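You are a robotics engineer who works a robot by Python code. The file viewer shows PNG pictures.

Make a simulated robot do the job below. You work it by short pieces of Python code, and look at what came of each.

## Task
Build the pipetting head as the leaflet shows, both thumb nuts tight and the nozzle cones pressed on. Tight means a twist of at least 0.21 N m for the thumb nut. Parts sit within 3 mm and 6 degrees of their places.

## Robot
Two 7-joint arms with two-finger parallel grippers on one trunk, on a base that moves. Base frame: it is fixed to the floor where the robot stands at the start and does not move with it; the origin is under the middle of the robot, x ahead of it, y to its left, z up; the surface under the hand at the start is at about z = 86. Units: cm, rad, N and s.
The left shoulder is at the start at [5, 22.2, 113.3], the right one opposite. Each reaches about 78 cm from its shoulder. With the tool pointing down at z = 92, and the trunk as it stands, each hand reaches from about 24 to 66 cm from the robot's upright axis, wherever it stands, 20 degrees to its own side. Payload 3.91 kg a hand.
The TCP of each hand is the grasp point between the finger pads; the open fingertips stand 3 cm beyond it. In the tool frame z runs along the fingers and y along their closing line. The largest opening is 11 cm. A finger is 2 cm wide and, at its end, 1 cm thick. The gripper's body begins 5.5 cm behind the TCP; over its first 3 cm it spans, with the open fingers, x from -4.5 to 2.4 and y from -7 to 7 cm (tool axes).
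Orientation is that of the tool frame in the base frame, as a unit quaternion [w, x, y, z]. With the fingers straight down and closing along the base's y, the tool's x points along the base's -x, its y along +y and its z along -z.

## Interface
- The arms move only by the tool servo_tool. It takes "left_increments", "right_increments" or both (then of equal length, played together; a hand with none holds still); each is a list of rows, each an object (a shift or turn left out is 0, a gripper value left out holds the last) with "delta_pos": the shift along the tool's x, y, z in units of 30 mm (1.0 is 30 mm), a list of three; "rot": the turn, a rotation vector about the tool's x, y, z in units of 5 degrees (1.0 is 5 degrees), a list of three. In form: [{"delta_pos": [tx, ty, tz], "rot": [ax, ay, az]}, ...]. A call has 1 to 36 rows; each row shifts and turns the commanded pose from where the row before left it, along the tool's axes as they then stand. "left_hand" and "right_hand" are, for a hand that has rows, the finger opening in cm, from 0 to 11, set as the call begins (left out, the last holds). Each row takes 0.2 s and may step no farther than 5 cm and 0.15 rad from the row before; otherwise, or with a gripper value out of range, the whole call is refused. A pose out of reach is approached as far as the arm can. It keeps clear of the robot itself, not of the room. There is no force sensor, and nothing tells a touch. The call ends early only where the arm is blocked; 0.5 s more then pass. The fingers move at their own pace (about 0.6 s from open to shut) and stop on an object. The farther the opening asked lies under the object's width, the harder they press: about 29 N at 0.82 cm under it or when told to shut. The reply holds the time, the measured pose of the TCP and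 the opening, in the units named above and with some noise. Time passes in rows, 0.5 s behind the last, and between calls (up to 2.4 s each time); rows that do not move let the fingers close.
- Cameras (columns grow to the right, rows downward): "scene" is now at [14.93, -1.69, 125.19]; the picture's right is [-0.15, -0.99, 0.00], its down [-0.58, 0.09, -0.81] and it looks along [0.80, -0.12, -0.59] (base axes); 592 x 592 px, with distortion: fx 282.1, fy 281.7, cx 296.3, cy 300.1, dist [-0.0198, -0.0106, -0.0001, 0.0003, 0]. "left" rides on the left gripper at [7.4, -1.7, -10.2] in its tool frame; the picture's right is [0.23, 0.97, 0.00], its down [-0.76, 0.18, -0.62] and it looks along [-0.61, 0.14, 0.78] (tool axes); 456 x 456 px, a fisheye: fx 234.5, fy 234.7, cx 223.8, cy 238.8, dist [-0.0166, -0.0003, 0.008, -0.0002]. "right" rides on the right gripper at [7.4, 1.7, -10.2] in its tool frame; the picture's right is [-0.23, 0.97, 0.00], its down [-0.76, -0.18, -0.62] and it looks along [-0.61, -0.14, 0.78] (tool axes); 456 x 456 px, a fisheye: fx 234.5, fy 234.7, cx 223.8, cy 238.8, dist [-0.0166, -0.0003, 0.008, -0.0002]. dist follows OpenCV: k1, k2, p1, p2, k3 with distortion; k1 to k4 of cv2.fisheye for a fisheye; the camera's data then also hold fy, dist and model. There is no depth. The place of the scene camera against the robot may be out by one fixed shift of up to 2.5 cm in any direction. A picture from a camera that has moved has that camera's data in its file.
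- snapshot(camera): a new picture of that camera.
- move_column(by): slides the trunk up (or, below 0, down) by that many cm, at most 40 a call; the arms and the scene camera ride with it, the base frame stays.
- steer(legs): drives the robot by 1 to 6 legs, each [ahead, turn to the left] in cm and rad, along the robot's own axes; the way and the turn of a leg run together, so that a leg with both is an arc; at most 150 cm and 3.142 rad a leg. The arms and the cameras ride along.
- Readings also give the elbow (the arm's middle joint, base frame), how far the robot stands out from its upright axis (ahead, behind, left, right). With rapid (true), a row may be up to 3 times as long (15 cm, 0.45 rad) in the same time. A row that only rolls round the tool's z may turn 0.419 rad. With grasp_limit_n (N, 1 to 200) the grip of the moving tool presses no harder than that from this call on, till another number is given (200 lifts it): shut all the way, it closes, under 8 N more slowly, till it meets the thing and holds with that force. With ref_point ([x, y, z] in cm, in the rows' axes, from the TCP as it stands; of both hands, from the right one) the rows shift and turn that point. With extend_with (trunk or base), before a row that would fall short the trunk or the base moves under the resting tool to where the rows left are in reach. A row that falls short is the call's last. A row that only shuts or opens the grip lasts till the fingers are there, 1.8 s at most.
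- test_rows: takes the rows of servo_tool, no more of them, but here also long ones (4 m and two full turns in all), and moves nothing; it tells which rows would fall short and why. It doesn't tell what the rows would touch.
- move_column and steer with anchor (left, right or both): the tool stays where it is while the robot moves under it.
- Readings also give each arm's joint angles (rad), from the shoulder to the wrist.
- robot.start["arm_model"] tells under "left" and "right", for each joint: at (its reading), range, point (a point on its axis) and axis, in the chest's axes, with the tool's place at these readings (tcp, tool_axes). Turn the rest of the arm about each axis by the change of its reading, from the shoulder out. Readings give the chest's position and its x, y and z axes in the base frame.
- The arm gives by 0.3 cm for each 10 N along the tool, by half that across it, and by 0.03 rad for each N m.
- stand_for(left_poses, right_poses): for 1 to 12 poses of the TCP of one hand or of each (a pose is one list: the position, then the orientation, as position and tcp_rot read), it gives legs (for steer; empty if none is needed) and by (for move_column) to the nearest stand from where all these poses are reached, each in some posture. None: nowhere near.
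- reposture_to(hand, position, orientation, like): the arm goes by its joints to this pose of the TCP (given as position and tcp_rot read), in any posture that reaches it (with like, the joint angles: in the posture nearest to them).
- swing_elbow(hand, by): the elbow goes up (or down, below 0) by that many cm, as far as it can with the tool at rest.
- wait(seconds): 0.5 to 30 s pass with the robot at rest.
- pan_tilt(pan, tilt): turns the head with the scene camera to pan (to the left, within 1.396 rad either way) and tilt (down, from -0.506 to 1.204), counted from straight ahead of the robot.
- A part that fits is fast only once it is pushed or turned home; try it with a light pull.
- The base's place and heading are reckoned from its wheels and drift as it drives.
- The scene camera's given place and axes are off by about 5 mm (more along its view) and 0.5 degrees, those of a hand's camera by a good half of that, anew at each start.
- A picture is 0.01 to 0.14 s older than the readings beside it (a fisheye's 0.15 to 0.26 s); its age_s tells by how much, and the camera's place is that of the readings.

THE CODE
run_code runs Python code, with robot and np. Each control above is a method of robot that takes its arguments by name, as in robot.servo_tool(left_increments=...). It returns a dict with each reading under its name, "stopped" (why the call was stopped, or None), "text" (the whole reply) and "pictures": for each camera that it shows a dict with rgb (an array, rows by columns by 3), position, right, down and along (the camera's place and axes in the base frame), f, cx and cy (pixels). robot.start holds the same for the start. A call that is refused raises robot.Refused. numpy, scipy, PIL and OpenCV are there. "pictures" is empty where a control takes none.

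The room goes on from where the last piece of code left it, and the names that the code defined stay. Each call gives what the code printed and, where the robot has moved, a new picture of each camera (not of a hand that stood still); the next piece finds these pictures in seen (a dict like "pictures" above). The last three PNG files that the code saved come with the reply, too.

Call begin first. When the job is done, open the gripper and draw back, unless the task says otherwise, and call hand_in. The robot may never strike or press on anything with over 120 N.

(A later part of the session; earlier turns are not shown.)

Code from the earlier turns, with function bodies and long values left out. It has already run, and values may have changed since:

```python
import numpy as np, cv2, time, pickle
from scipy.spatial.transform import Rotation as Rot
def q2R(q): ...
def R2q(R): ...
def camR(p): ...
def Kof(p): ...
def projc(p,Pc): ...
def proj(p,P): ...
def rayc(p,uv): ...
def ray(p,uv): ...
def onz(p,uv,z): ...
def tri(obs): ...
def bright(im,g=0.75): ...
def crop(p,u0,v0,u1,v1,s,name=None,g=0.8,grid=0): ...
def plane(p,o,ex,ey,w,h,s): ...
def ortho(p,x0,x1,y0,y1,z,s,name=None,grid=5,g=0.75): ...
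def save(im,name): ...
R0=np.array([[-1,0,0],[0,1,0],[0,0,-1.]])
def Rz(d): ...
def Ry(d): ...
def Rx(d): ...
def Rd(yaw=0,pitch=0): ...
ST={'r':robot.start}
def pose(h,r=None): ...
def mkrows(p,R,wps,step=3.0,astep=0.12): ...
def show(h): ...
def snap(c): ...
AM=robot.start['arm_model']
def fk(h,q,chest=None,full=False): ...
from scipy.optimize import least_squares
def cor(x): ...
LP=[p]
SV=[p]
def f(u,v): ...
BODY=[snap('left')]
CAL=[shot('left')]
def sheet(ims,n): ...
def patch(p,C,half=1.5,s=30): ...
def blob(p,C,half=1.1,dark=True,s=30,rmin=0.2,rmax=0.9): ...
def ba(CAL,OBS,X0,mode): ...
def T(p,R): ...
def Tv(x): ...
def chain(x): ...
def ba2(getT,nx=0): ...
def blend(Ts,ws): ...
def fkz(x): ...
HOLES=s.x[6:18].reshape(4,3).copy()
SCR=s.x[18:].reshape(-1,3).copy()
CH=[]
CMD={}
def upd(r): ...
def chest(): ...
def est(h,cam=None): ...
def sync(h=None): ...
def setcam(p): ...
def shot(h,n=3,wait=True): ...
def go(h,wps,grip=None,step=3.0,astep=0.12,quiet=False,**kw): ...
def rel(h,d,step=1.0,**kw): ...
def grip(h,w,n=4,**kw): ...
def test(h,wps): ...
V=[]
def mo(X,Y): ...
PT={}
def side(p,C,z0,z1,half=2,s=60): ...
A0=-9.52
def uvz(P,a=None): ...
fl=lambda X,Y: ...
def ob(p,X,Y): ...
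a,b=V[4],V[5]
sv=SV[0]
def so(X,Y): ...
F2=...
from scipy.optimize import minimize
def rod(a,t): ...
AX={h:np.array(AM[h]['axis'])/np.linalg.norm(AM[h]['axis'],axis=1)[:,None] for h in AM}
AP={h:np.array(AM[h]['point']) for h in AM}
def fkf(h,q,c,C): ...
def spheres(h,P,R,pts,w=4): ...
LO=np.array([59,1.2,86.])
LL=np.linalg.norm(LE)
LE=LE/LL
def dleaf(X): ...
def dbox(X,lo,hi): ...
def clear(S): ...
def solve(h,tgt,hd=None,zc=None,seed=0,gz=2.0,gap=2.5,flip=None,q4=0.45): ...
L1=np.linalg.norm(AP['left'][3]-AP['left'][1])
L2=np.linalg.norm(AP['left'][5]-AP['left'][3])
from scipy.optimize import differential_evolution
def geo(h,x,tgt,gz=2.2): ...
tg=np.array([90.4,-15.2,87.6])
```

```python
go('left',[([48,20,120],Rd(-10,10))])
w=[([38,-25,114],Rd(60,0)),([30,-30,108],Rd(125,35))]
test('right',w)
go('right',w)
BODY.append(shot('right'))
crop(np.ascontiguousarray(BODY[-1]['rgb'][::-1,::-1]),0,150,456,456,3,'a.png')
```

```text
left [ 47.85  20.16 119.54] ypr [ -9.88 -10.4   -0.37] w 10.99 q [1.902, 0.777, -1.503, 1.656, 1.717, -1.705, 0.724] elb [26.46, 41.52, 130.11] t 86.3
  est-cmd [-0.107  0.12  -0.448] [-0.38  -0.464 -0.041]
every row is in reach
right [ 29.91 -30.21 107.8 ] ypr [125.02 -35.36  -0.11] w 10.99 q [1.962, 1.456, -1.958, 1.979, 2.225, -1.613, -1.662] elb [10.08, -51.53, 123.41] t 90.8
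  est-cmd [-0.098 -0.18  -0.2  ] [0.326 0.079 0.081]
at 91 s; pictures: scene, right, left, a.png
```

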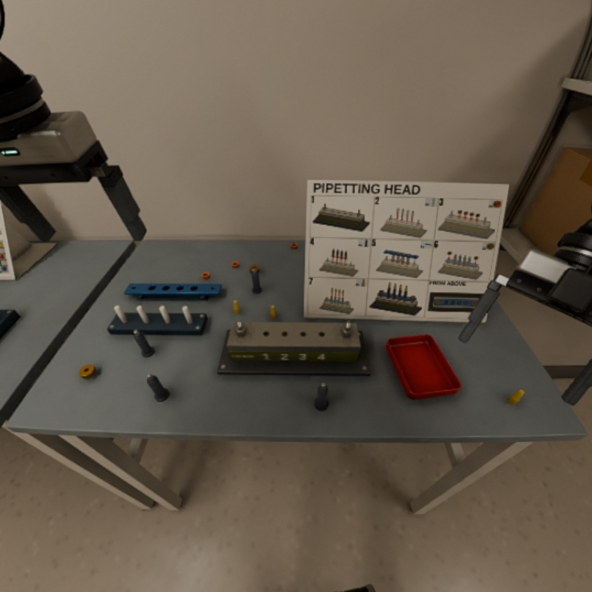

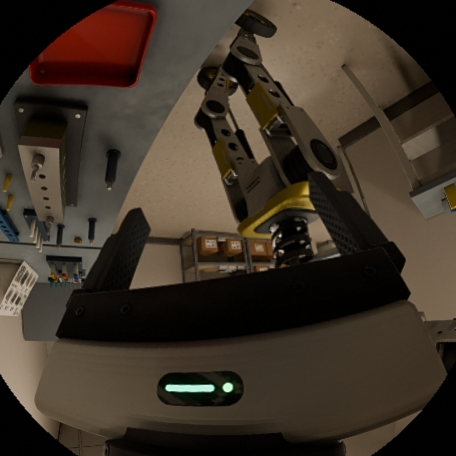

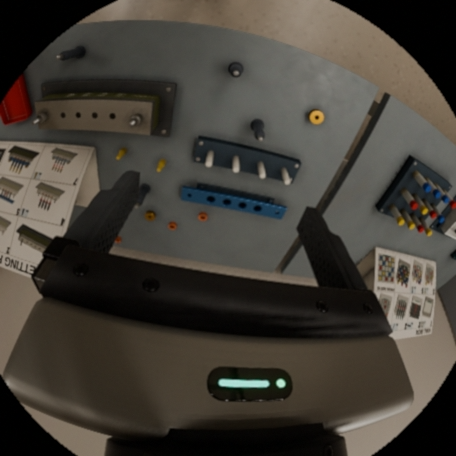

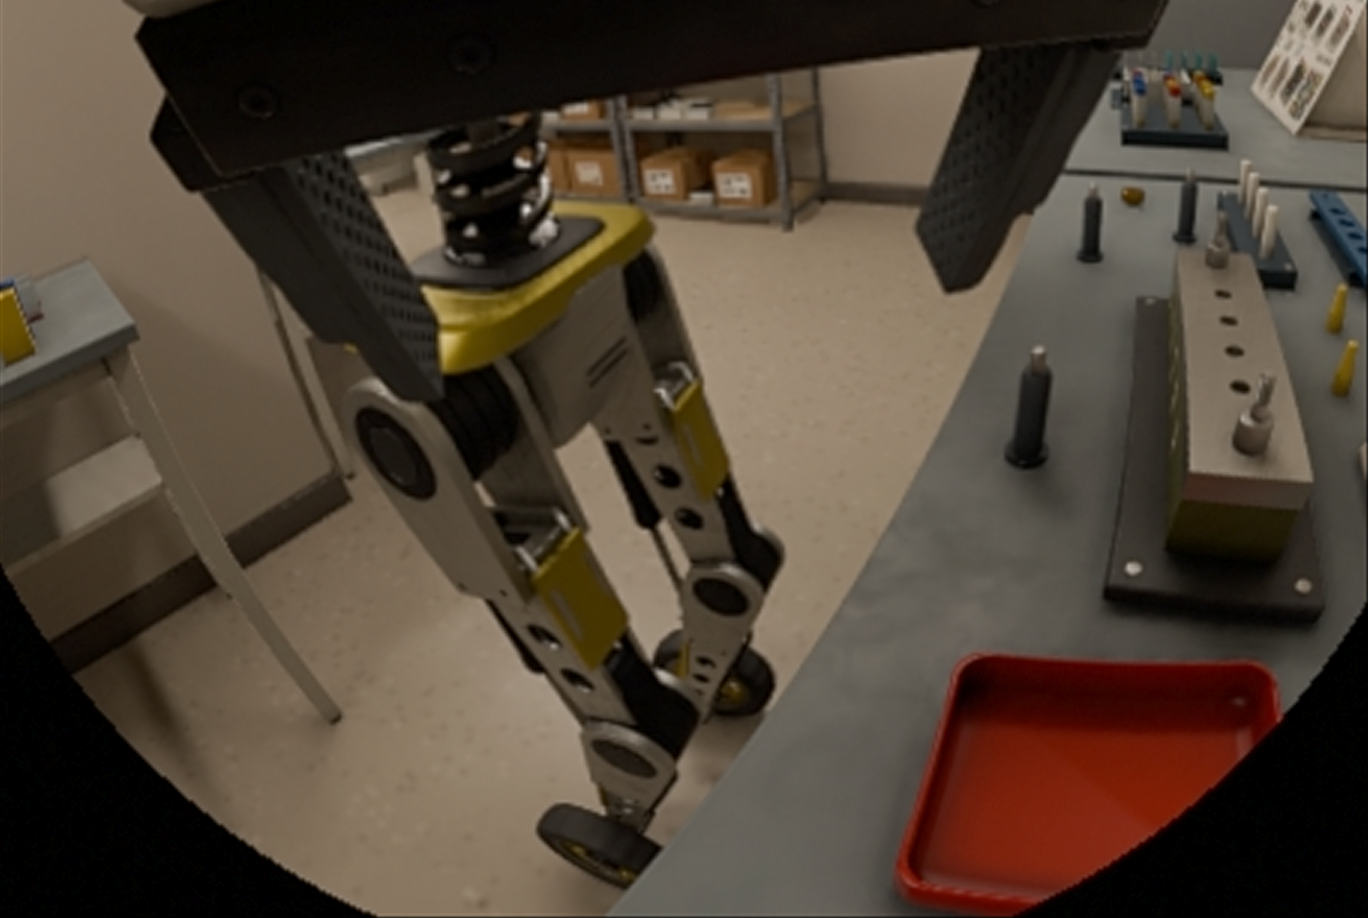

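```python
bl,br=BODY[1],BODY[2]
def trir(rs):
    A=np.zeros((3,3));b=np.zeros(3)
    for c,r in rs: M=np.eye(3)-np.outer(r,r);A+=M;b+=M@c
    X=np.linalg.solve(A,b);return X,[round(float(np.linalg.norm(np.cross(X-c,r))),2) for c,r in rs]
def rr(p,X,Y,m=1): return p['position']*[1,m,1],ray(p,fl(X,Y))[0]*[1,m,1]
print('grille',trir([rr(bl,748,358),rr(br,608,362),rr(bl,748,358,-1)]))
print('plate top outer',trir([rr(bl,832,532),rr(br,697,380),rr(br,531,573,-1)]))
print('plate top inner',trir([rr(bl,787,505),rr(br,668,412),rr(br,577,530,-1)]))
print('plate bottom outer',trir([rr(bl,790,622),rr(br,727,470),rr(br,590,668,-1)]))
print('pelvis corner',trir([rr(bl,890,345),rr(br,650,222),rr(br,460,352,-1)]))
print('hip cap',trir([rr(bl,935,425),rr(br,393,452,-1)]))
def ony(p,X,Y,y): c,r=rr(p,X,Y);return c+r*(y-c[1])/r[1]
for y in(-15,-17,-19):print(ony(br,393,452,y),ony(br,450,440,y),ony(bl,935,425,-y))
print([uvz(onz(br,fl(*x),86))[0] for x in[(850,590),(960,385),(700,805),(1040,210)]])
```

```text
grille (array([ 4.43 ,  0.188, 84.107]), [0.25, 0.6, 0.43])
plate top outer (array([ 4.645, 14.859, 73.668]), [0.63, 0.61, 0.07])
plate top inner (array([ 4.572,  8.97 , 73.03 ]), [0.32, 0.05, 0.35])
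plate bottom outer (array([ 6.57 , 14.783, 61.814]), [0.87, 0.7, 0.17])
pelvis corner (array([ 3.089, 13.534, 91.886]), [0.72, 0.64, 0.43])
hip cap (array([-4.45 , 16.141, 83.668]), [0.09, 0.09])
[ -6.278 -15.     82.472] [  1.454 -15.     85.738] [-6.613 15.    82.107]
[ -3.062 -17.     84.751] [  4.071 -17.     87.764] [-2.845 17.    84.656]
[  0.154 -19.     87.031] [  6.688 -19.     89.79 ] [ 0.923 19.    87.204]
[array([ 32.687, -14.397,  86.   ]), array([32.738,  4.032, 86.   ]), array([ 32.609, -26.843,  86.   ]), array([33.497, 39.064, 86.   ])]
at 91 s; pictures: none, as the robot has not moved
```

```python
print('table behind',onz(br,fl(135,335),86))
go('right',[([35,-27,116],Rd(60,5)),([32,-25,118],Rd(10,5))])
go('left',[([36,38,119],Rd(10,5))])
tgt=Rz(A0)@[15.0,-4.7,0];print(tgt)
a1=np.arctan2(tgt[1],tgt[0]);d=np.hypot(*tgt[:2]);hd=np.radians(A0-30)
r=upd(robot.steer(legs=[[0,float(a1)],[float(d),0],[0,float(hd-a1)]]));print(r['text'])
def rebase():
    CH.clear();upd(robot.wait(seconds=0.5));sync()
rebase()
upd(robot.pan_tilt(pan=0.45,tilt=0.8));
```

```text
table behind [[-55.354 -17.725  86.   ]]
right [ 31.95 -25.18 117.93] ypr [10.34 -4.83 -0.09] w 10.99 q [2.402, 1.175, -1.922, 2.225, 2.007, -1.667, 0.846] elb [14.6, -49.07, 131.62] t 95.4
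  est-cmd [-0.017 -0.25  -0.05 ] [-0.094  0.161  0.254]
left [ 35.78  38.13 118.61] ypr [10.35 -5.16 -0.24] w 10.99 q [1.937, 1.396, -1.449, 1.944, 1.758, -1.925, 0.761] elb [11.66, 51.15, 125.33] t 97.6
  est-cmd [-0.217  0.143 -0.392] [-0.211 -0.173  0.279]
[14.016 -7.116  0.   ]
t: 101.3
left_position: [65.92, 0.89, 118.51]
left_tcp_rot: [0.043, 0.244, 0.969, -0.012]
left_grip_width: 10.99
left_joint angles: [1.934, 1.396, -1.447, 1.943, 1.756, -1.925, 0.757]
left_elbow: [55.13, 26.57, 125.48]
right_position: [23.54, -46.56, 117.86]
right_tcp_rot: [0.043, 0.246, 0.968, -0.007]
right_grip_width: 10.99
right_joint angles: [2.395, 1.185, -1.925, 2.229, 1.998, -1.658, 0.846]
right_elbow: [-5.29, -54.07, 131.61]
trunk travel left (down, up): [-46.8, 1.5]
robot x, y, heading: [14.09, -6.76, -0.671]
stands out: [40.0, 29.3, 57.3, 55.7]
chest position: [14.08, -6.81, 122.58]
chest axes: [[0.7836, -0.6213, 0.0], [0.6213, 0.7836, 0.0001], [-0.0001, -0.0001, 1.0]]
head pan, tilt: [-0.152, 0.752]
at 103 s; pictures: scene, right, left
```

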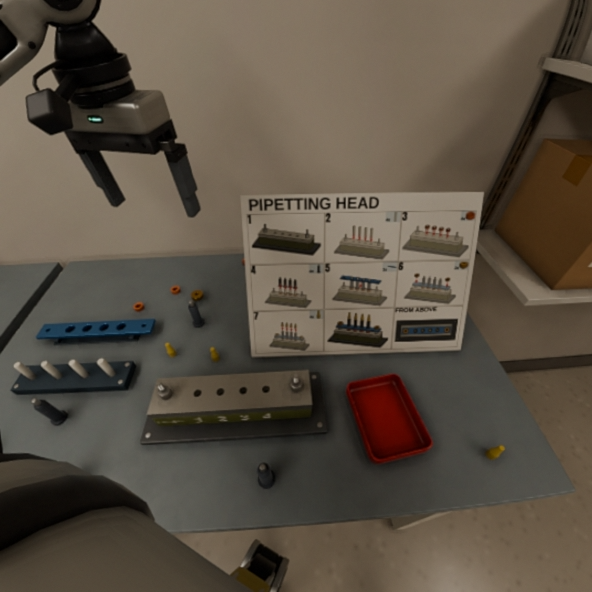

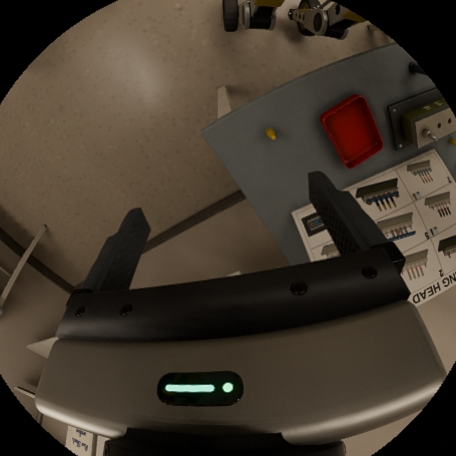

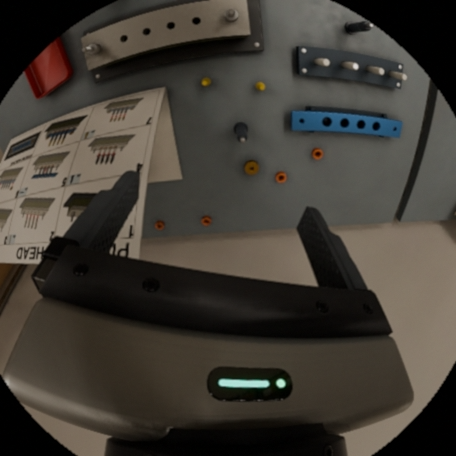

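```python
# landmarks in bench axes, from the first stand
def multi(ps,X,half,dark,it=2,verbose=False,**k):
    X=np.array(X,float)
    for _ in range(it):
        obs=[]
        for p in ps:
            uv=proj(p,X)[0]
            if not visible(p,uv):continue
            b=blob(p,X,half,dark,**k)
            if b:obs.append((p,b[0]))
        if len(obs)<2:return X,None
        X,e=tri(obs)
        if e.max()>0.15 and len(obs)>2:
            obs=[o for o,x in zip(obs,e) if x<max(0.15,np.median(e))];X,e=tri(obs)
    return X,e
MASK={}
def mkmask(h):
    m=np.zeros((456,456),np.uint8);cv2.circle(m,(224,239),246,1,-1)
    if h=='left': cv2.fillPoly(m,[np.array([[0,250],[50,232],[122,165],[145,168],[142,205],[118,250],[305,282],[292,225],[305,202],[325,206],[350,240],[372,290],[456,300],[456,456],[0,456]])],0)
    else: cv2.fillPoly(m,[np.array([[455,250],[405,232],[328,165],[305,168],[306,205],[330,250],[135,282],[155,225],[143,202],[125,206],[100,240],[78,290],[0,300],[0,456],[455,456]])],0)
    m[:3]=0;m[:,:3]=0;m[:,-3:]=0
    return m
MASK={h:mkmask(h) for h in('left','right')}
def visible(p,uv):
    u,v=int(round(uv[0])),int(round(uv[1]));return 0<=u<456 and 0<=v<456 and MASK[p['h']][v,u]>0
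LM={}
for i in range(4):LM['h%d'%(i+1)]=(HOLES[i],1.1,True)
Rb=Rz(A0)
for k,X in dict(s1=SCR[0],s2=SCR[1],s3=[55.9,8.05,87],s4=[51.3,-19.5,87],r1=PT['rs1'],r2=PT['rs2'],r3=Rb@[58.4,24.5,87.9],r4=Rb@[58.4,43.8,87.9]).items():
    X,e=multi(CAL+V,X,0.75,False);print(k,uvz(X),e);LM[k]=(X,0.75,False)
LM={k:(uvz(v[0])[0],)+v[1:] for k,v in LM.items()}
PTW={k:uvz(v)[0] for k,v in PT.items()}
lib6=r'''
def pose(h,r=None):
    r=r or ST['r'];M=WT@T(np.array(r[h+'_position'],float),q2R(r[h+'_tcp_rot']));return M[:3,3],M[:3,:3]
def chest():
    c=np.mean([x[0] for x in CH[-60:]],0);c[2]=ST['r']['chest position'][2]
    M=WT@T(c,Rot.from_matrix([x[1] for x in CH[-60:]]).mean().as_matrix());return M[:3,3],M[:3,:3]
def tw(p):
    p=dict(p);M=WT@T(p['position'],camR(p));p['position']=M[:3,3];p['right'],p['down'],p['along']=M[:3,0],M[:3,1],M[:3,2];return p
def snap(c): return tw(robot.snapshot(camera=c)['pictures'][c])
def show(h):
    p,R=pose(h);r=ST['r'];print(h,p.round(2),'ypr',Rot.from_matrix(R@R0.T).as_euler('ZYX',degrees=True).round(1),'w',r[h+'_grip_width'],'q',r[h+'_joint angles'],'elb',(WT@np.r_[r[h+'_elbow'],1])[:3].round(0),'zc',r['chest position'][2])
def lmobs(p,keys=None):
    o=[]
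    for k,(X,half,dark) in LM.items():
        if keys and k not in keys:continue
        if not visible(p,proj(p,X)[0]):continue
        b=blob(p,X,half,dark)
        if b:o.append((k,X,b[2],b[0]))
    return o
def register(ps,keys=None,apply=True):
    global WT
    o=[x for p in ps for x in lmobs(p,keys)]
    c=np.mean([x[1] for x in o],0)
    def M(x): return T(c+[x[0],x[1],0],Rz(x[2]))@T(-c,np.eye(3))
    s=least_squares(lambda x:np.concatenate([((M(x)@np.r_[b,1])[:3]-a)[:2] for _,a,b,_ in o]),[0,0,0],loss='soft_l1',f_scale=0.05)
    print('register',[x[0] for x in o],s.x,'res',np.abs(s.fun).reshape(-1,2).max(1).round(2))
    if apply:shiftW(M(s.x),ps)
def shiftW(D,ps=()):
    global WT
    WT=D@WT
    for h in CMD: N=D@T(*CMD[h]);CMD[h]=(N[:3,3],N[:3,:3])
    for p in ps: p['T']=D@p['T'];setcam(p)
'''
open('lib6.py','w').write(lib6); exec(lib6)
WT=T(np.zeros(3),Rz(-A0));sync()
go('left',[([58,22,108],Rd(-10,0))])
p=shot('left');register([p]);register([p]);print(chest())
ortho(p,35,80,-15,55,88,14,'a.png')
```

```text
s1 [[45.199 17.093 87.149]] [0.054 0.021 0.052 0.008 0.016 0.069 0.031 0.053 0.04  0.048 0.032 0.031]
s2 [[ 45.167 -10.742  87.007]] [0.045 0.027 0.078 0.094 0.023 0.035 0.009 0.007 0.025 0.016]
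s3 [[53.834 17.052 87.257]] [0.01  0.031 0.056 0.065 0.03  0.049 0.072 0.113 0.022]
s4 [[ 53.767 -10.559  87.303]] [0.066 0.084 0.075 0.036 0.107]
r1 [[54.685 24.543 87.826]] [0.022 0.062 0.035 0.017 0.115 0.053 0.059 0.088 0.094 0.062 0.092 0.093 0.03 ]
r2 [[54.616 43.817 88.044]] [0.027 0.05  0.064 0.019 0.023 0.077]
r3 [[58.288 24.519 87.853]] [0.012 0.045 0.058 0.017 0.114 0.039 0.082 0.105 0.109 0.061 0.063 0.099 0.05 ]
r4 [[56.279 36.641 92.262]] [0.01 0.01]
left [ 58.19  22.11 107.93] ypr [-9.9 -0.  -0.2] w 10.99 q [1.831, 1.899, -1.611, 2.213, 1.632, -1.782, 0.653] elb [ 37.  41. 121.] zc 122.78
  est-cmd [ 0.117  0.058 -0.056] [-0.281  0.001  0.027]
register ['h1', 'h2', 'h3', 'h4', 's1', 's3', 'r1', 'r2', 'r3'] [-0.014 -0.406 -0.428] res [0.01 0.   0.01 0.04 0.02 0.02 0.01 0.03 0.02]
register ['h1', 'h2', 'h3', 'h4', 's1', 's3', 's4', 'r1', 'r2', 'r3'] [ 0.001 -0.007  0.005] res [0.02 0.01 0.01 0.03 0.02 0.02 0.19 0.01 0.02 0.02]
(array([ 14.858,  -4.529, 122.77 ]), array([[ 0.872,  0.49 ,  0.   ],
       [-0.49 ,  0.872, -0.   ],
       [-0.   ,  0.   ,  1.   ]]))
at 105 s; pictures: scene, left, a.png
```

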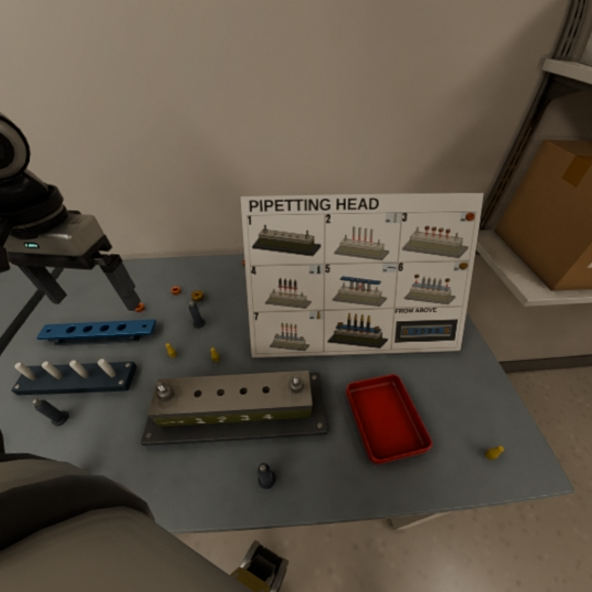

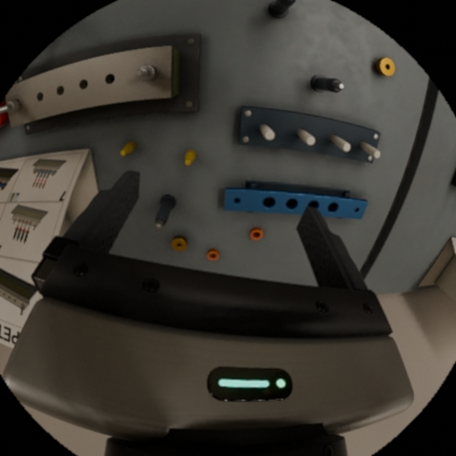

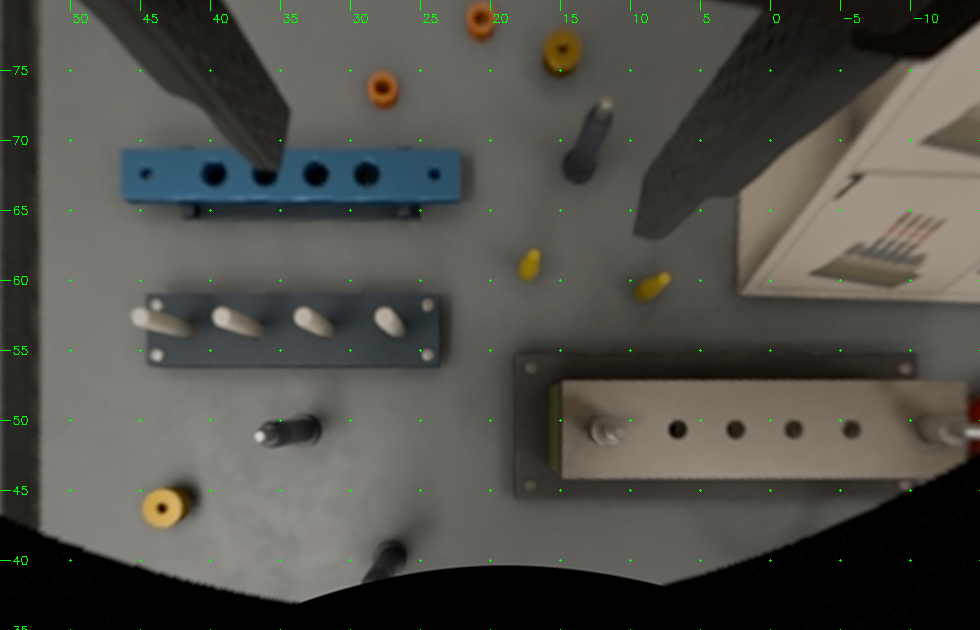

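```python
LM.pop('r4');LM.pop('s4')
NM=['leaf','wall','table','prop','block','barD']
def clr(h):
    P,R,pts=fkf(h,ST['r'][h+'_joint angles'],*chest());S=spheres(h,P,R,pts);c=clear(S).reshape(len(NM),-1)
    print('  clear',{n:(round(float(x.min()),1),int(x.argmin())) for n,x in zip(NM,c)})
w=[([78,14,102],Rd(-45,30))];test('left',w)
go('left',w,grip=11);clr('left');FV=[shot('left')]
go('left',[([85,5,98],Rd(-72,35))],step=2);clr('left');FV.append(shot('left'))
def flipv(p,name=None,s=3): return crop(np.ascontiguousarray(p['rgb'][::-1,::-1]),0,150,456,456,s,name,g=0.7)
flipv(FV[0],'a.png');flipv(FV[1],'b.png');
```

```text
every row is in reach
left [ 78.32  13.9  102.2 ] ypr [-44.9 -29.8  -0. ] w 10.99 q [1.632, 1.515, -1.77, 1.658, 1.646, -0.916, -0.162] elb [ 48.  36. 123.] zc 122.77
  est-cmd [ 0.3   -0.095  0.188] [-0.006  0.146  0.057]
  clear {'leaf': (8.0, 26), 'wall': (12.2, 32), 'table': (20.3, 24), 'prop': (17.2, 26), 'block': (17.7, 24), 'barD': (13.3, 34)}
left [84.84  4.88 97.89] ypr [-72.2 -34.9   0.1] w 10.99 q [1.428, 1.082, -1.695, 1.073, 2.15, -0.92, -0.993] elb [ 56.  27. 120.] zc 122.96
  est-cmd [-0.131 -0.065 -0.127] [ 0.107  0.057 -0.094]
  clear {'leaf': (6.7, 27), 'wall': (4.0, 32), 'table': (14.9, 24), 'prop': (10.9, 26), 'block': (20.0, 2), 'barD': (11.0, 24)}
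at 110 s; pictures: scene, left, a.png, b.png
```

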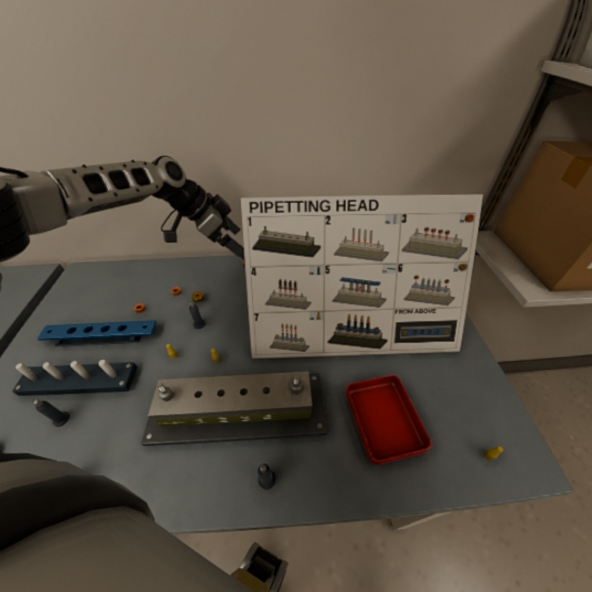

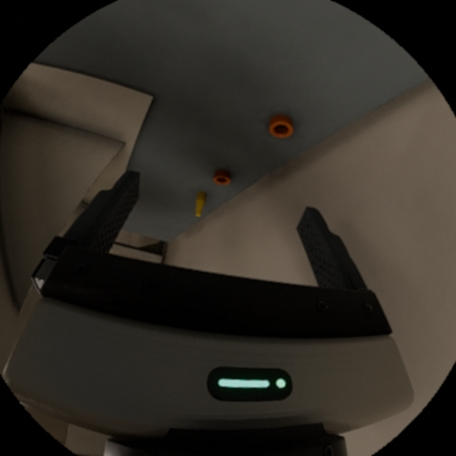

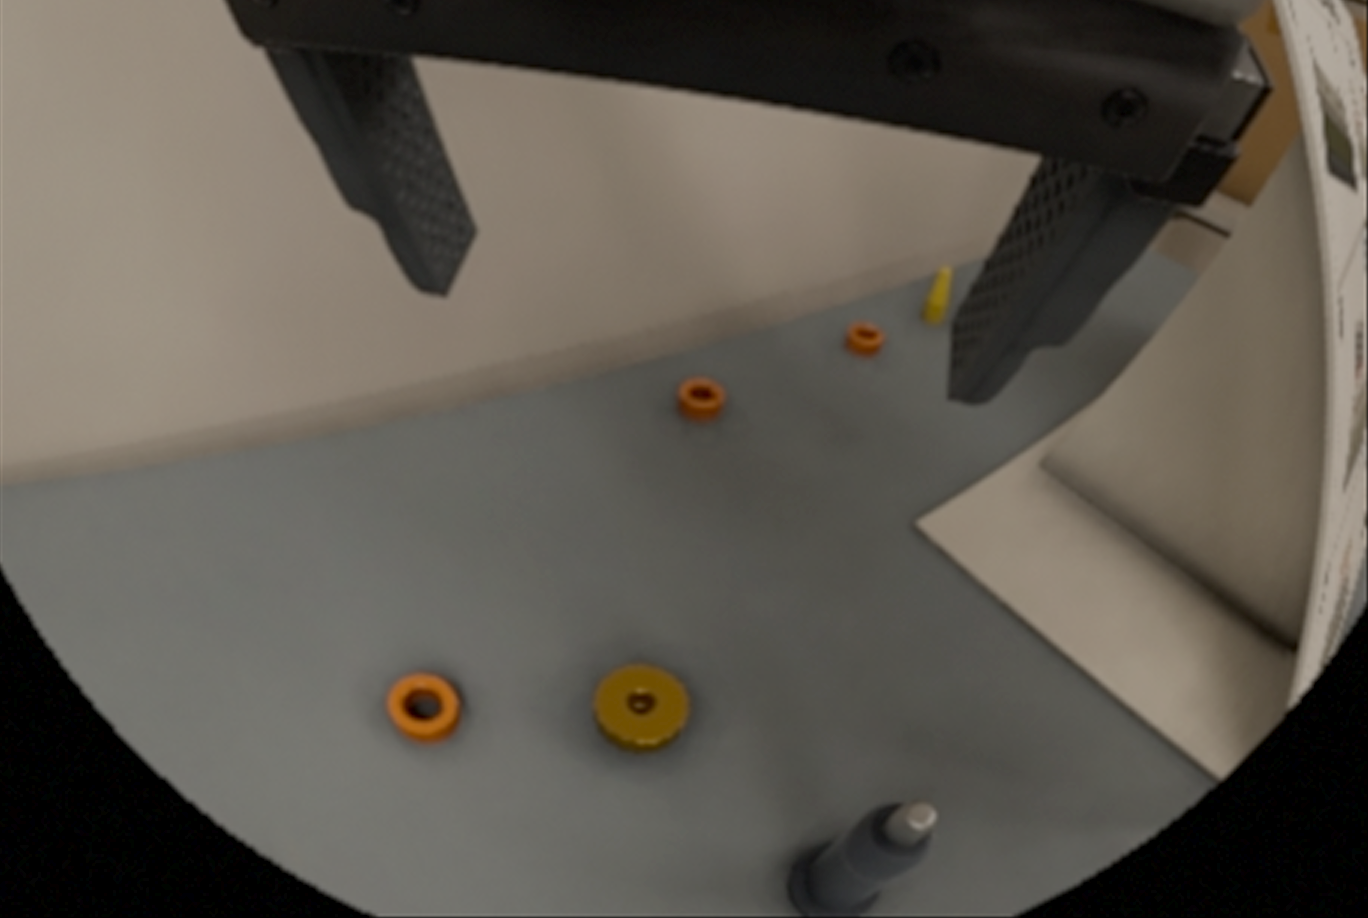

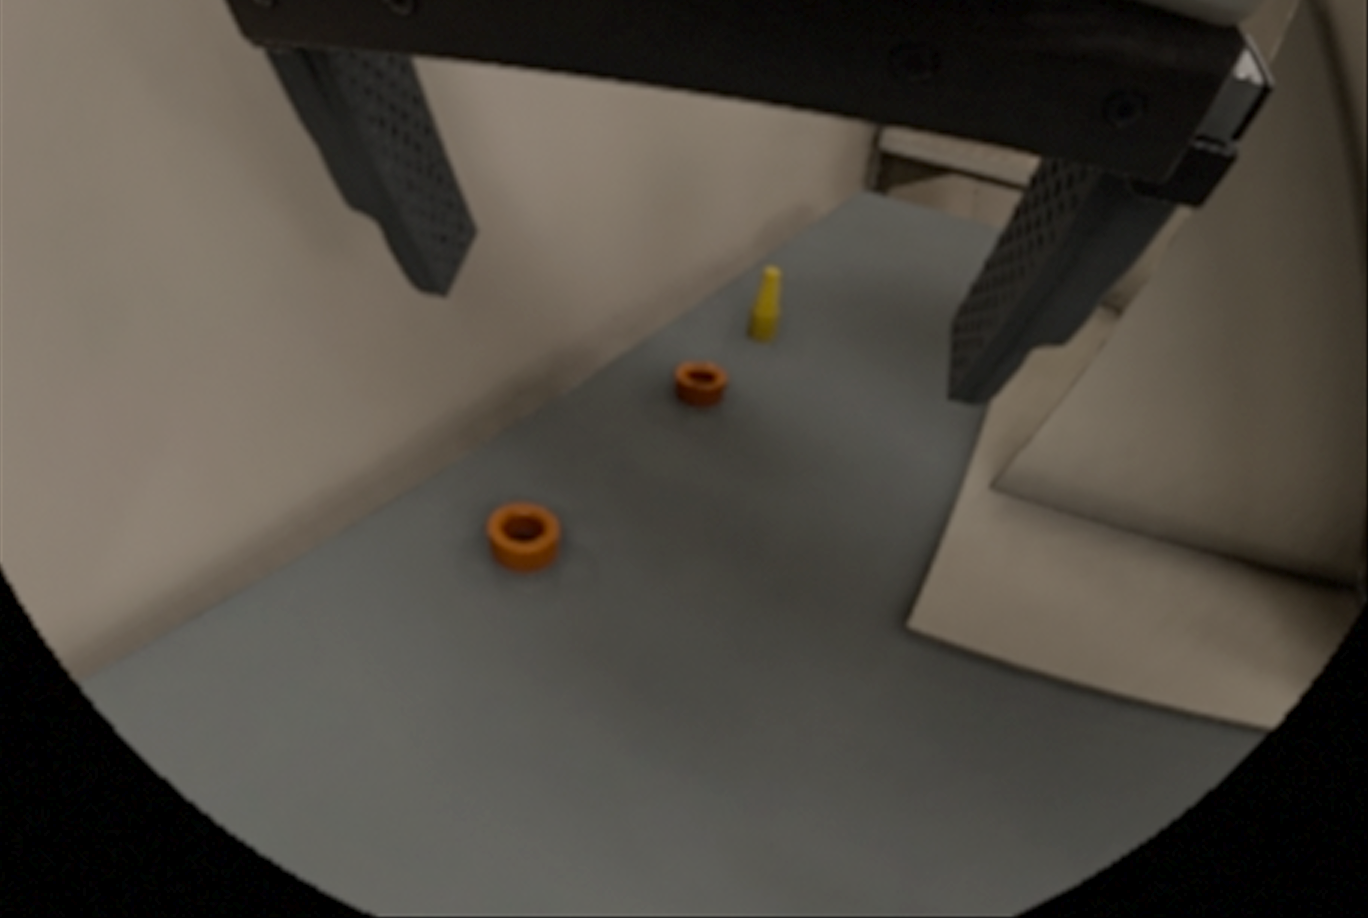

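```python
a,b=FV
def o3(p,X,Y): return (p,fl(X,Y))
for k,l in dict(ringC=[o3(a,701,392),o3(b,524,526)],ringD=[o3(a,865,333),o3(b,701,375)],coneD=[o3(a,945,270),o3(b,772,269)],foot=[o3(a,916,522),o3(b,907,627)],propc=[o3(a,1042,463),o3(b,991,487)]).items():
    PTW[k],e=tri(l);print(k,PTW[k],e)
print('ringC',onz(*o3(a,701,392),86.85),onz(*o3(b,524,526),86.85),'ringD',onz(*o3(a,865,333),86.85),onz(*o3(b,701,375),86.85),'cone',onz(*o3(b,762,334),86),onz(*o3(a,933,318),86))
print('ringB',onz(*o3(a,423,703),86.85),'nutB',onz(*o3(a,641,702),87.75))
def onv(p,uv,v): r=ray(p,uv)[0];return p['position']+r*(v-p['position'][1])/r[1]
vv=PTW['propc'][1]
print('prop edge',[onv(*o3(b,*x),vv) for x in[(1110,330),(1180,215),(1300,10)]],[onv(*o3(a,*x),vv) for x in[(1140,365),(1235,232),(1295,145)]])
print('back edge',[onz(*o3(b,*x),86)[0] for x in[(85,682),(570,395),(865,192)]],[onz(*o3(a,*x),86)[0] for x in[(5,485),(700,346)]])
sc=tw(seen['scene']);print('baseboard',onz(sc,[(520,372),(590,366)],0), 'tab corner',onz(sc,[(574,490),(62,263)],86))
crop(sc,470,200,592,400,6,'a.png',grid=20)
```

```text
ringC [89.396  4.231 87.37 ] [0.021 0.021]
ringD [89.798 -7.292 87.121] [0.067 0.067]
coneD [ 89.988 -14.145  89.642] [0.015 0.015]
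foot [78.552  0.542 86.297] [0.093 0.093]
propc [77.221 -8.02  86.205] [0.107 0.107]
ringC [[89.934  3.779 86.85 ]] [[89.734  3.86  86.85 ]] ringD [[90.148 -7.778 86.85 ]] [[89.929 -7.582 86.85 ]] cone [[ 89.957 -14.336  86.   ]] [[ 90.099 -14.566  86.   ]]
ringB [[79.776 20.551 86.85 ]] nutB [[76.867 14.718 87.75 ]]
prop edge [array([75.133, -8.02 , 93.614]), array([73.963, -8.02 , 98.079]), array([ 71.237,  -8.02 , 105.591])] [array([74.839, -8.02 , 93.582]), array([ 73.095,  -8.02 , 100.613]), array([ 71.822,  -8.02 , 104.637])]
back edge [array([94.057, 17.085, 86.   ]), array([93.841, -3.821, 86.   ]), array([ 93.527, -46.674,  86.   ])] [array([94.252, 37.463, 86.   ]), array([94.258,  0.837, 86.   ])]
baseboard [[  96.113 -131.413    0.   ]
 [  96.12  -174.421    0.   ]] tab corner [[ 32.878 -47.934  86.   ]
 [ 92.281  53.022  86.   ]]
at 110 s; pictures: a.png
```

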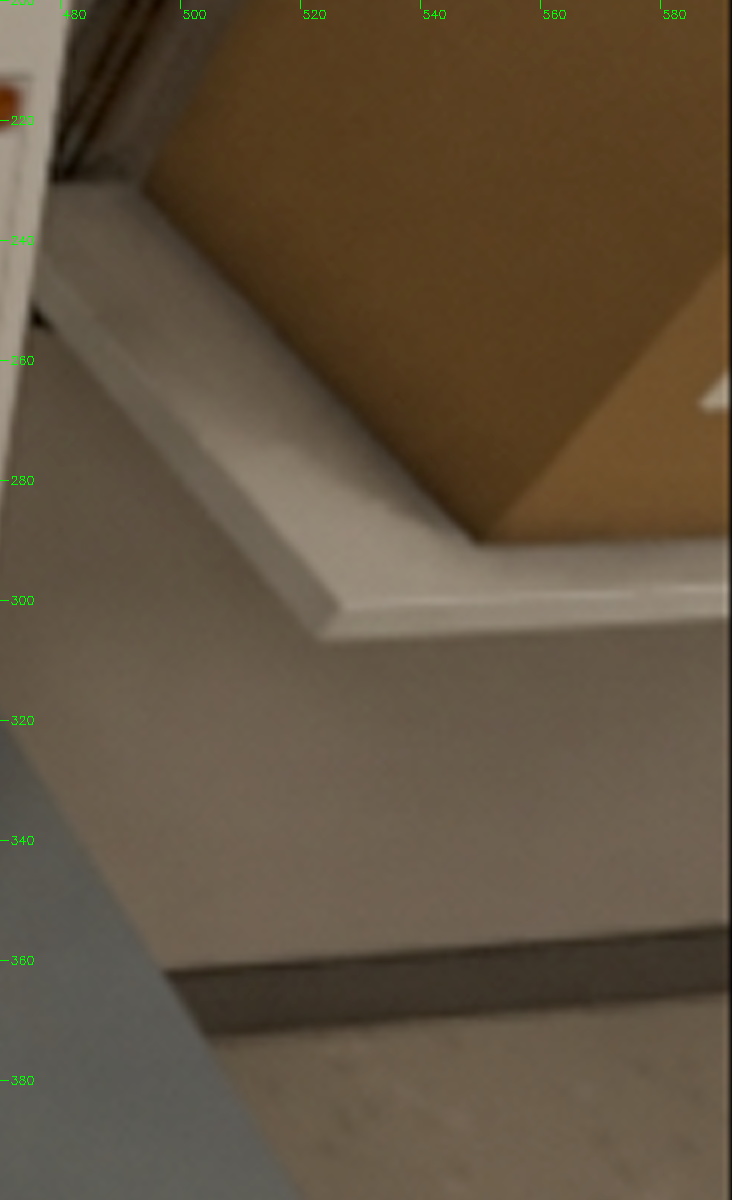

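```python
lib7=r'''
from scipy.ndimage import map_coordinates, gaussian_filter
from scipy.optimize import least_squares
def dens(prof,dz=0.04):
    o=[]
    for (z0,r0),(z1,r1) in zip(prof[:-1],prof[1:]):
        n=max(2,int(abs(z1-z0)/dz)+1) if not isinstance(dz,int) else dz
        o.append(np.c_[np.linspace(z0,z1,n),np.linspace(r0,r1,n)])
    return np.vstack(o)
def axR(tx,ty): return Rot.from_rotvec([-ty,tx,0]).as_matrix()  # axis leans by tx toward +u, ty toward +v
def outline(p,X,prof,A=np.eye(3),step=0.7):
    th=np.linspace(0,2*np.pi,72,endpoint=False);cs=[proj(p,X+np.c_[r*np.cos(th),r*np.sin(th),0*th+z]@A.T) for z,r in prof]
    al=np.vstack(cs);o=np.floor(al.min(0))-3;S=12;sz=((al.max(0)-o+3)*S).astype(int)
    if sz.max()>5000:return np.zeros((0,2)),np.zeros((0,2))
    m=np.zeros((sz[1],sz[0]),np.uint8)
    for a,b in zip(cs[:-1],cs[1:]): cv2.fillConvexPoly(m,cv2.convexHull(np.round((np.vstack([a,b])-o)*S).astype(np.int32)),1)
    c=max(cv2.findContours(m,cv2.RETR_EXTERNAL,cv2.CHAIN_APPROX_NONE)[0],key=len)[:,0].astype(float)
    t=np.roll(c,-8,0)-np.roll(c,8,0);n=np.c_[-t[:,1],t[:,0]];n/=np.linalg.norm(n,axis=1)[:,None]+1e-9
    k=max(1,int(step*S));return c[::k]/S+o,n[::k]
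def sdist(p,rays,X,prof,A=np.eye(3),retz=False):
    "signed miss distance (cm) of rays to the solid of revolution"
    D=dens(prof,24);c=(p['position']-X)@A;r=rays@A
    t=(D[None,:,0]-c[2])/r[:,2:3];q=c[None,None,:2]+t[...,None]*r[:,None,:2]
    d=np.linalg.norm(q,axis=2)-D[None,:,1];j=d.argmin(1);i=np.arange(len(r))
    nh=q[i,j]/(np.linalg.norm(q[i,j],axis=1)[:,None]+1e-9);k=(nh*r[:,:2]).sum(1)/r[:,2]
    if retz:return D[j,0]
    return d[i,j]/np.sqrt(1+k*k)
def fingermask(p,pad=0.12):
    m=np.zeros((456,456),np.uint8);w=p['w']/2
    for sg in(-1,1):
        for z0,z1 in[(-6,-3),(-3,0),(0,3.0+pad)]:
            th=lambda z:1.0+pad+max(0,(0.5-z))*0.25
            P=np.array([[x,sg*y,z] for z in(z0,z1) for x in(-1-pad,1+pad) for y in(w-pad,w+th(z))])
            cv2.fillConvexPoly(m,cv2.convexHull(np.round(proj(p,P@p['T'][:3,:3].T+p['T'][:3,3])).astype(np.int32)),1)
    if p['h']=='left':cv2.fillPoly(m,[np.array([[0,235],[60,240],[380,285],[456,300],[456,456],[0,456]])],1)
    else:cv2.fillPoly(m,[np.array([[455,235],[395,240],[70,285],[0,300],[0,456],[455,456]])],1)
    yy,xx=np.mgrid[:456,:456];m[np.hypot(xx-224,yy-239)>246]=1;m[:3]=1;m[:,:3]=1;m[:,-3:]=1
    return m
def feat(p,kind):
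    im=p['rgb'].astype(float)
    if kind=='warm': return im[...,0]-im[...,2]
    if kind=='bright': return im.mean(2)
    if kind=='dark': return -im.mean(2)
    if kind=='blue': return im[...,2]-im[...,0]
def edges(p,pts,nrm,kind,rng=2.5,minc=3,mask=None):
    s=np.arange(-rng-0.5,rng+0.51,0.125);Q=pts[:,None]+s[None,:,None]*nrm[:,None]
    if kind=='any':
        g=np.sqrt(sum(np.gradient(map_coordinates(gaussian_filter(p['rgb'][...,c].astype(float),0.5),[Q[...,1],Q[...,0]],order=3,mode='nearest'),0.125,axis=1)**2 for c in range(3))/3)
    else:
        g=-np.gradient(map_coordinates(gaussian_filter(feat(p,kind),0.5),[Q[...,1],Q[...,0]],order=3,mode='nearest'),0.125,axis=1)
    j=g.argmax(1);i=np.arange(len(j));ok=(j>2)&(j<len(s)-3)&(g[i,j]>minc)
    wg=np.clip(g-0.75*g[i,j][:,None],0,None)*(np.abs(s[None]-s[j][:,None])<1.5);so=(wg*s).sum(1)/(wg.sum(1)+1e-9)
    E=pts+so[:,None]*nrm
    if mask is not None:
        ok&=mask[np.clip(np.round(E[:,1]).astype(int),0,455),np.clip(np.round(E[:,0]).astype(int),0,455)]==0
    return E[ok],g[i,j][ok]
def silfit(ps,model,x0,kind,rngs=(4,2.5,1.5),zr=None,name=None,minc=3,prior=None,quiet=False):
    "model(x,i)->(X,prof,A)"
    x=np.array(x0,float);ms=[fingermask(p) if 'T' in p else None for p in ps]
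    for rg in rngs:
        Es=[]
        for i,p in enumerate(ps):
            X,prof,A=model(x,i);pts,n=outline(p,X,prof,A)
            if zr is not None:
                z=sdist(p,ray(p,pts),X,prof,A,True);k=(z>=zr[0])&(z<=zr[1]);pts,n=pts[k],n[k]
            Es.append(edges(p,pts,n,kind,rg,minc,ms[i])[0] if len(pts) else np.zeros((0,2)))
        Rs=[ray(p,E) if len(E) else None for p,E in zip(ps,Es)]
        def res(x):
            o=[sdist(p,r,*model(x,i)) for i,(p,r) in enumerate(zip(ps,Rs)) if r is not None]
            if prior is not None:o.append((x-x0)*np.array(prior))
            return np.concatenate(o)
        s=least_squares(res,x,loss='cauchy',f_scale=0.03,diff_step=None,x_scale=0.1);x=s.x
    if not quiet:print('fit',x,'n',[len(E) for E in Es],'med %.3f'%np.median(np.abs(s.fun)))
    if name:
        ims=[]
        for i,(p,E) in enumerate(zip(ps,Es)):
            pts,_=outline(p,*model(x,i));c=(pts.max(0)+pts.min(0))/2;h=max(20,np.ptp(pts,axis=0).max()/2+10);S=220/h
            im=crop(p,c[0]-h,c[1]-h,c[0]+h+0.01,c[1]+h+0.01,S,g=0.7)[:440,:440].copy()
            for q in pts:cv2.circle(im,tuple(np.round((q-c+h)*S).astype(int).tolist()),1,(0,255,0),-1)
            for q in E:cv2.circle(im,tuple(np.round((q-c+h)*S).astype(int).tolist()),1,(255,0,255),-1)
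            ims.append(im[::-1,::-1])
        if name=='ret':return x,ims
        save(sheet(ims,min(4,len(ims))),name)
    return x
I3=np.eye(3)
'''
open('lib7.py','w').write(lib7); exec(lib7)
W0=T(np.zeros(3),Rz(-A0))
for q in CAL+V:
    q['T']=W0@q['T'];setcam(q)
ringm=lambda x,i:(x[:3],[(0,x[3]),(x[4],x[3])],I3)
x,i1=silfit(FV,ringm,[89.7,4,86.2,1.1,0.9],'warm',name='ret')
x,i2=silfit(FV,ringm,[89.9,-7.5,86.2,1.1,0.9],'warm',name='ret')
x,i3=silfit([FV[0],V[2],V[4],p],ringm,[79.9,20.6,86,1.1,0.9],'warm',name='ret')
x,i4=silfit([FV[0],V[3],V[4],p],ringm,[76.85,14.7,86,1.4,1.7],'warm',name='ret')
save(sheet(i1+i2+i3+i4,4),'a.png')
```

```text
fit [89.347  4.32  86.501  0.969  0.988] n [65, 104] med 0.019
fit [89.899 -7.528 86.155  1.007  0.821] n [50, 62] med 0.040
fit [79.652 20.599 86.577  1.029  0.589] n [91, 41, 57, 49] med 0.032
fit [76.893 14.695 87.427  1.357  0.202] n [124, 71, 71, 62] med 0.024
at 110 s; pictures: a.png
```

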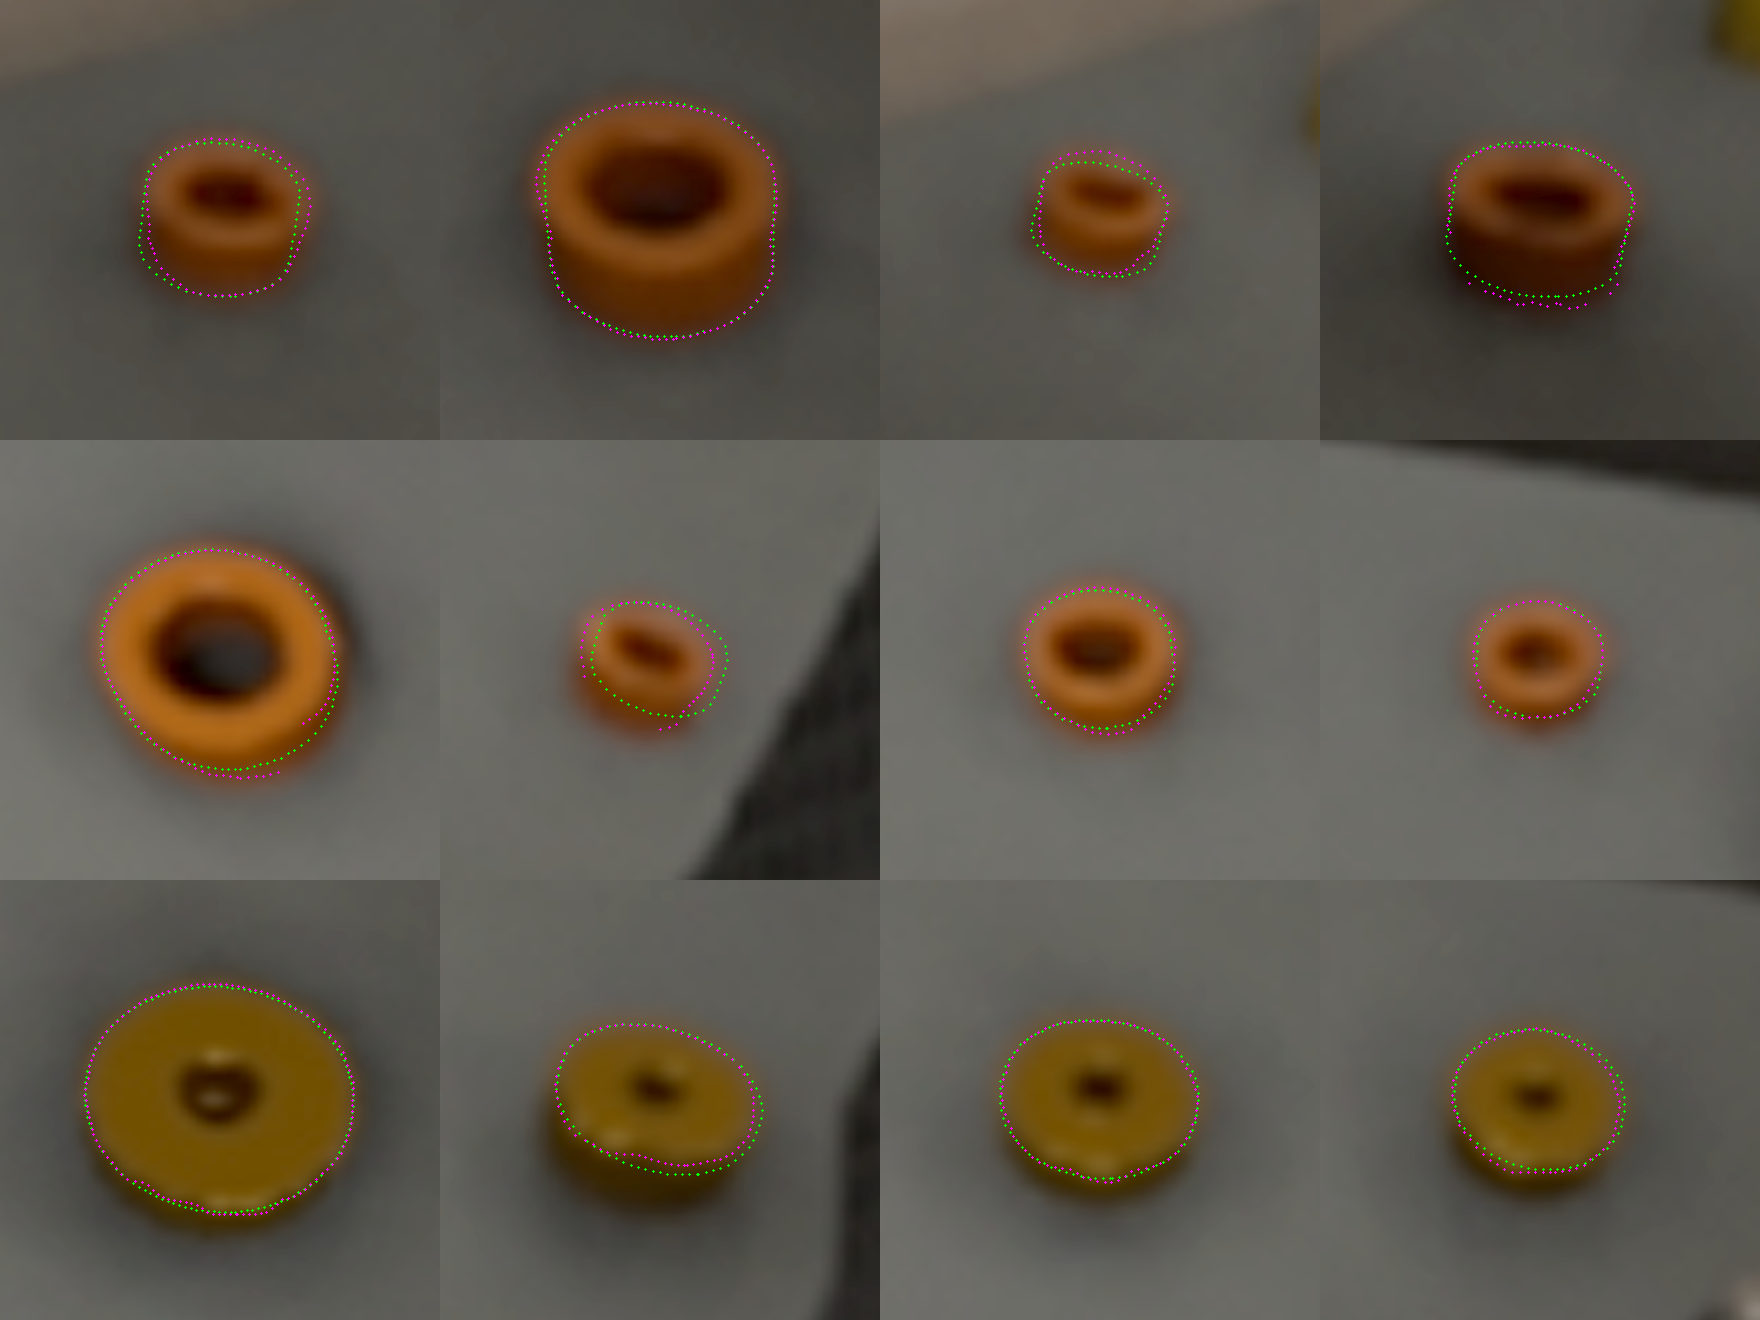

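```python
_feat=feat
def feat(p,kind):
    if kind=='chroma':
        im=p['rgb'].astype(float);return 120*(im[...,0]-im[...,2])/(im[...,0]+im[...,2]+40)
    return _feat(p,kind)
def draw(p,lines,box,S,g=0.6,rot=True):
    im=crop(p,*box,S,g=g)
    for L,c in lines:
        q=((proj(p,L)-box[:2])*S*8).round().astype(np.int32);cv2.polylines(im,[q],False,c,1,cv2.LINE_AA,3)
    return np.ascontiguousarray(im[::-1,::-1]) if rot else im
def fing(p):
    o=[]
    for sg in(-1,1):
        y=sg*p['w']/2;L=np.array([[-1,y,-2],[-1,y,3],[1,y,3],[1,y,-2],[1,y,3],[1,y+sg,3],[1,y,3],[1,y,0],[-1,y,0]])
        o.append((L@p['T'][:3,:3].T+p['T'][:3,3],(0,255,0)))
    return o
grip('left',4.0);p4=shot('left')
save(np.vstack([draw(FV[0],fing(FV[0]),np.array([80,150,360,290]),5),draw(p4,fing(p4),np.array([80,150,360,290]),5)]),'a.png')
def dprop(X):
    n=np.array([19.4,0,6.0]);n/=np.linalg.norm(n)
    a=np.maximum((X-[77.4,0,86.2])@n,0);b=np.maximum(X[:,1]+7.9,0);c=np.maximum(X[:,2]-107,0);return np.sqrt(a*a+b*b+c*c)
def clear(S):
    X=S[:,:3];r=S[:,3]
    return np.r_[dleaf(X)-r,96-X[:,0]-r,X[:,2]-86-r+1.0,dprop(X)-r,dbox(X,[46,-10,86],[53,16,96])-r,dbox(X,[68,12,86],[70,14.5,93])-r]
for nm,tg in [('ringD',[89.9,-7.5,86.9]),('coneD',[90,-14.3,87.6])]:
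  for su in(30.1,32.7):
    for fl_ in(0,1):
        s=differential_evolution(lambda x:-geo('left',x,np.array(tg))[0],[(su,su+0.01),(11.5,12.4),(113,123),(-90,0),(0,60),(0.5,0.9),(fl_,fl_+0.01)],seed=1,maxiter=30,popsize=10,polish=False)
        c,(P,R,E,W,d,ix)=geo('left',s.x,np.array(tg));print(nm,'%.1f'%c,s.x.round(1),E.round(0),W.round(0),round(d,1),NM[ix[0]],ix[1])
```

```text
width 3.97
ringD 3.4 [ 30.1  12.2 113.3 -47.6  44.3   0.5   0. ] [ 59.  19. 114.] [ 80.   3. 102.] 51.8 wall 32
ringD 4.0 [ 30.1  12.2 115.3 -52.5  49.8   0.7   1. ] [ 59.  18. 116.] [ 80.   5. 101.] 52.5 prop 32
ringD 3.5 [ 32.7  12.4 113.5 -45.9  43.8   0.5   0. ] [ 61.  21. 115.] [ 80.   3. 102.] 49.2 table 24
ringD 4.0 [ 32.7  12.1 118.1 -52.5  49.9   0.7   1. ] [ 62.  20. 118.] [ 80.   5. 101.] 50.9 wall 34
coneD 1.9 [ 30.1  12.3 113.  -63.3  52.5   0.5   0. ] [ 60.  15. 111.] [ 82.   1. 101.] 55.0 table 24
coneD 2.6 [ 30.1  12.4 114.5 -64.4  59.8   0.5   1. ] [ 60.  15. 111.] [82.  2. 98.] 55.4 prop 33
coneD 2.3 [ 32.7  12.2 113.  -59.9  51.2   0.5   0. ] [ 62.  17. 113.] [ 82.  -0. 101.] 52.0 wall 32
coneD 2.6 [ 32.7  11.7 116.  -64.2  59.    0.8   1. ] [ 62.  15. 115.] [82.  2. 99.] 53.3 prop 33
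at 112 s; pictures: scene, left, a.png
```

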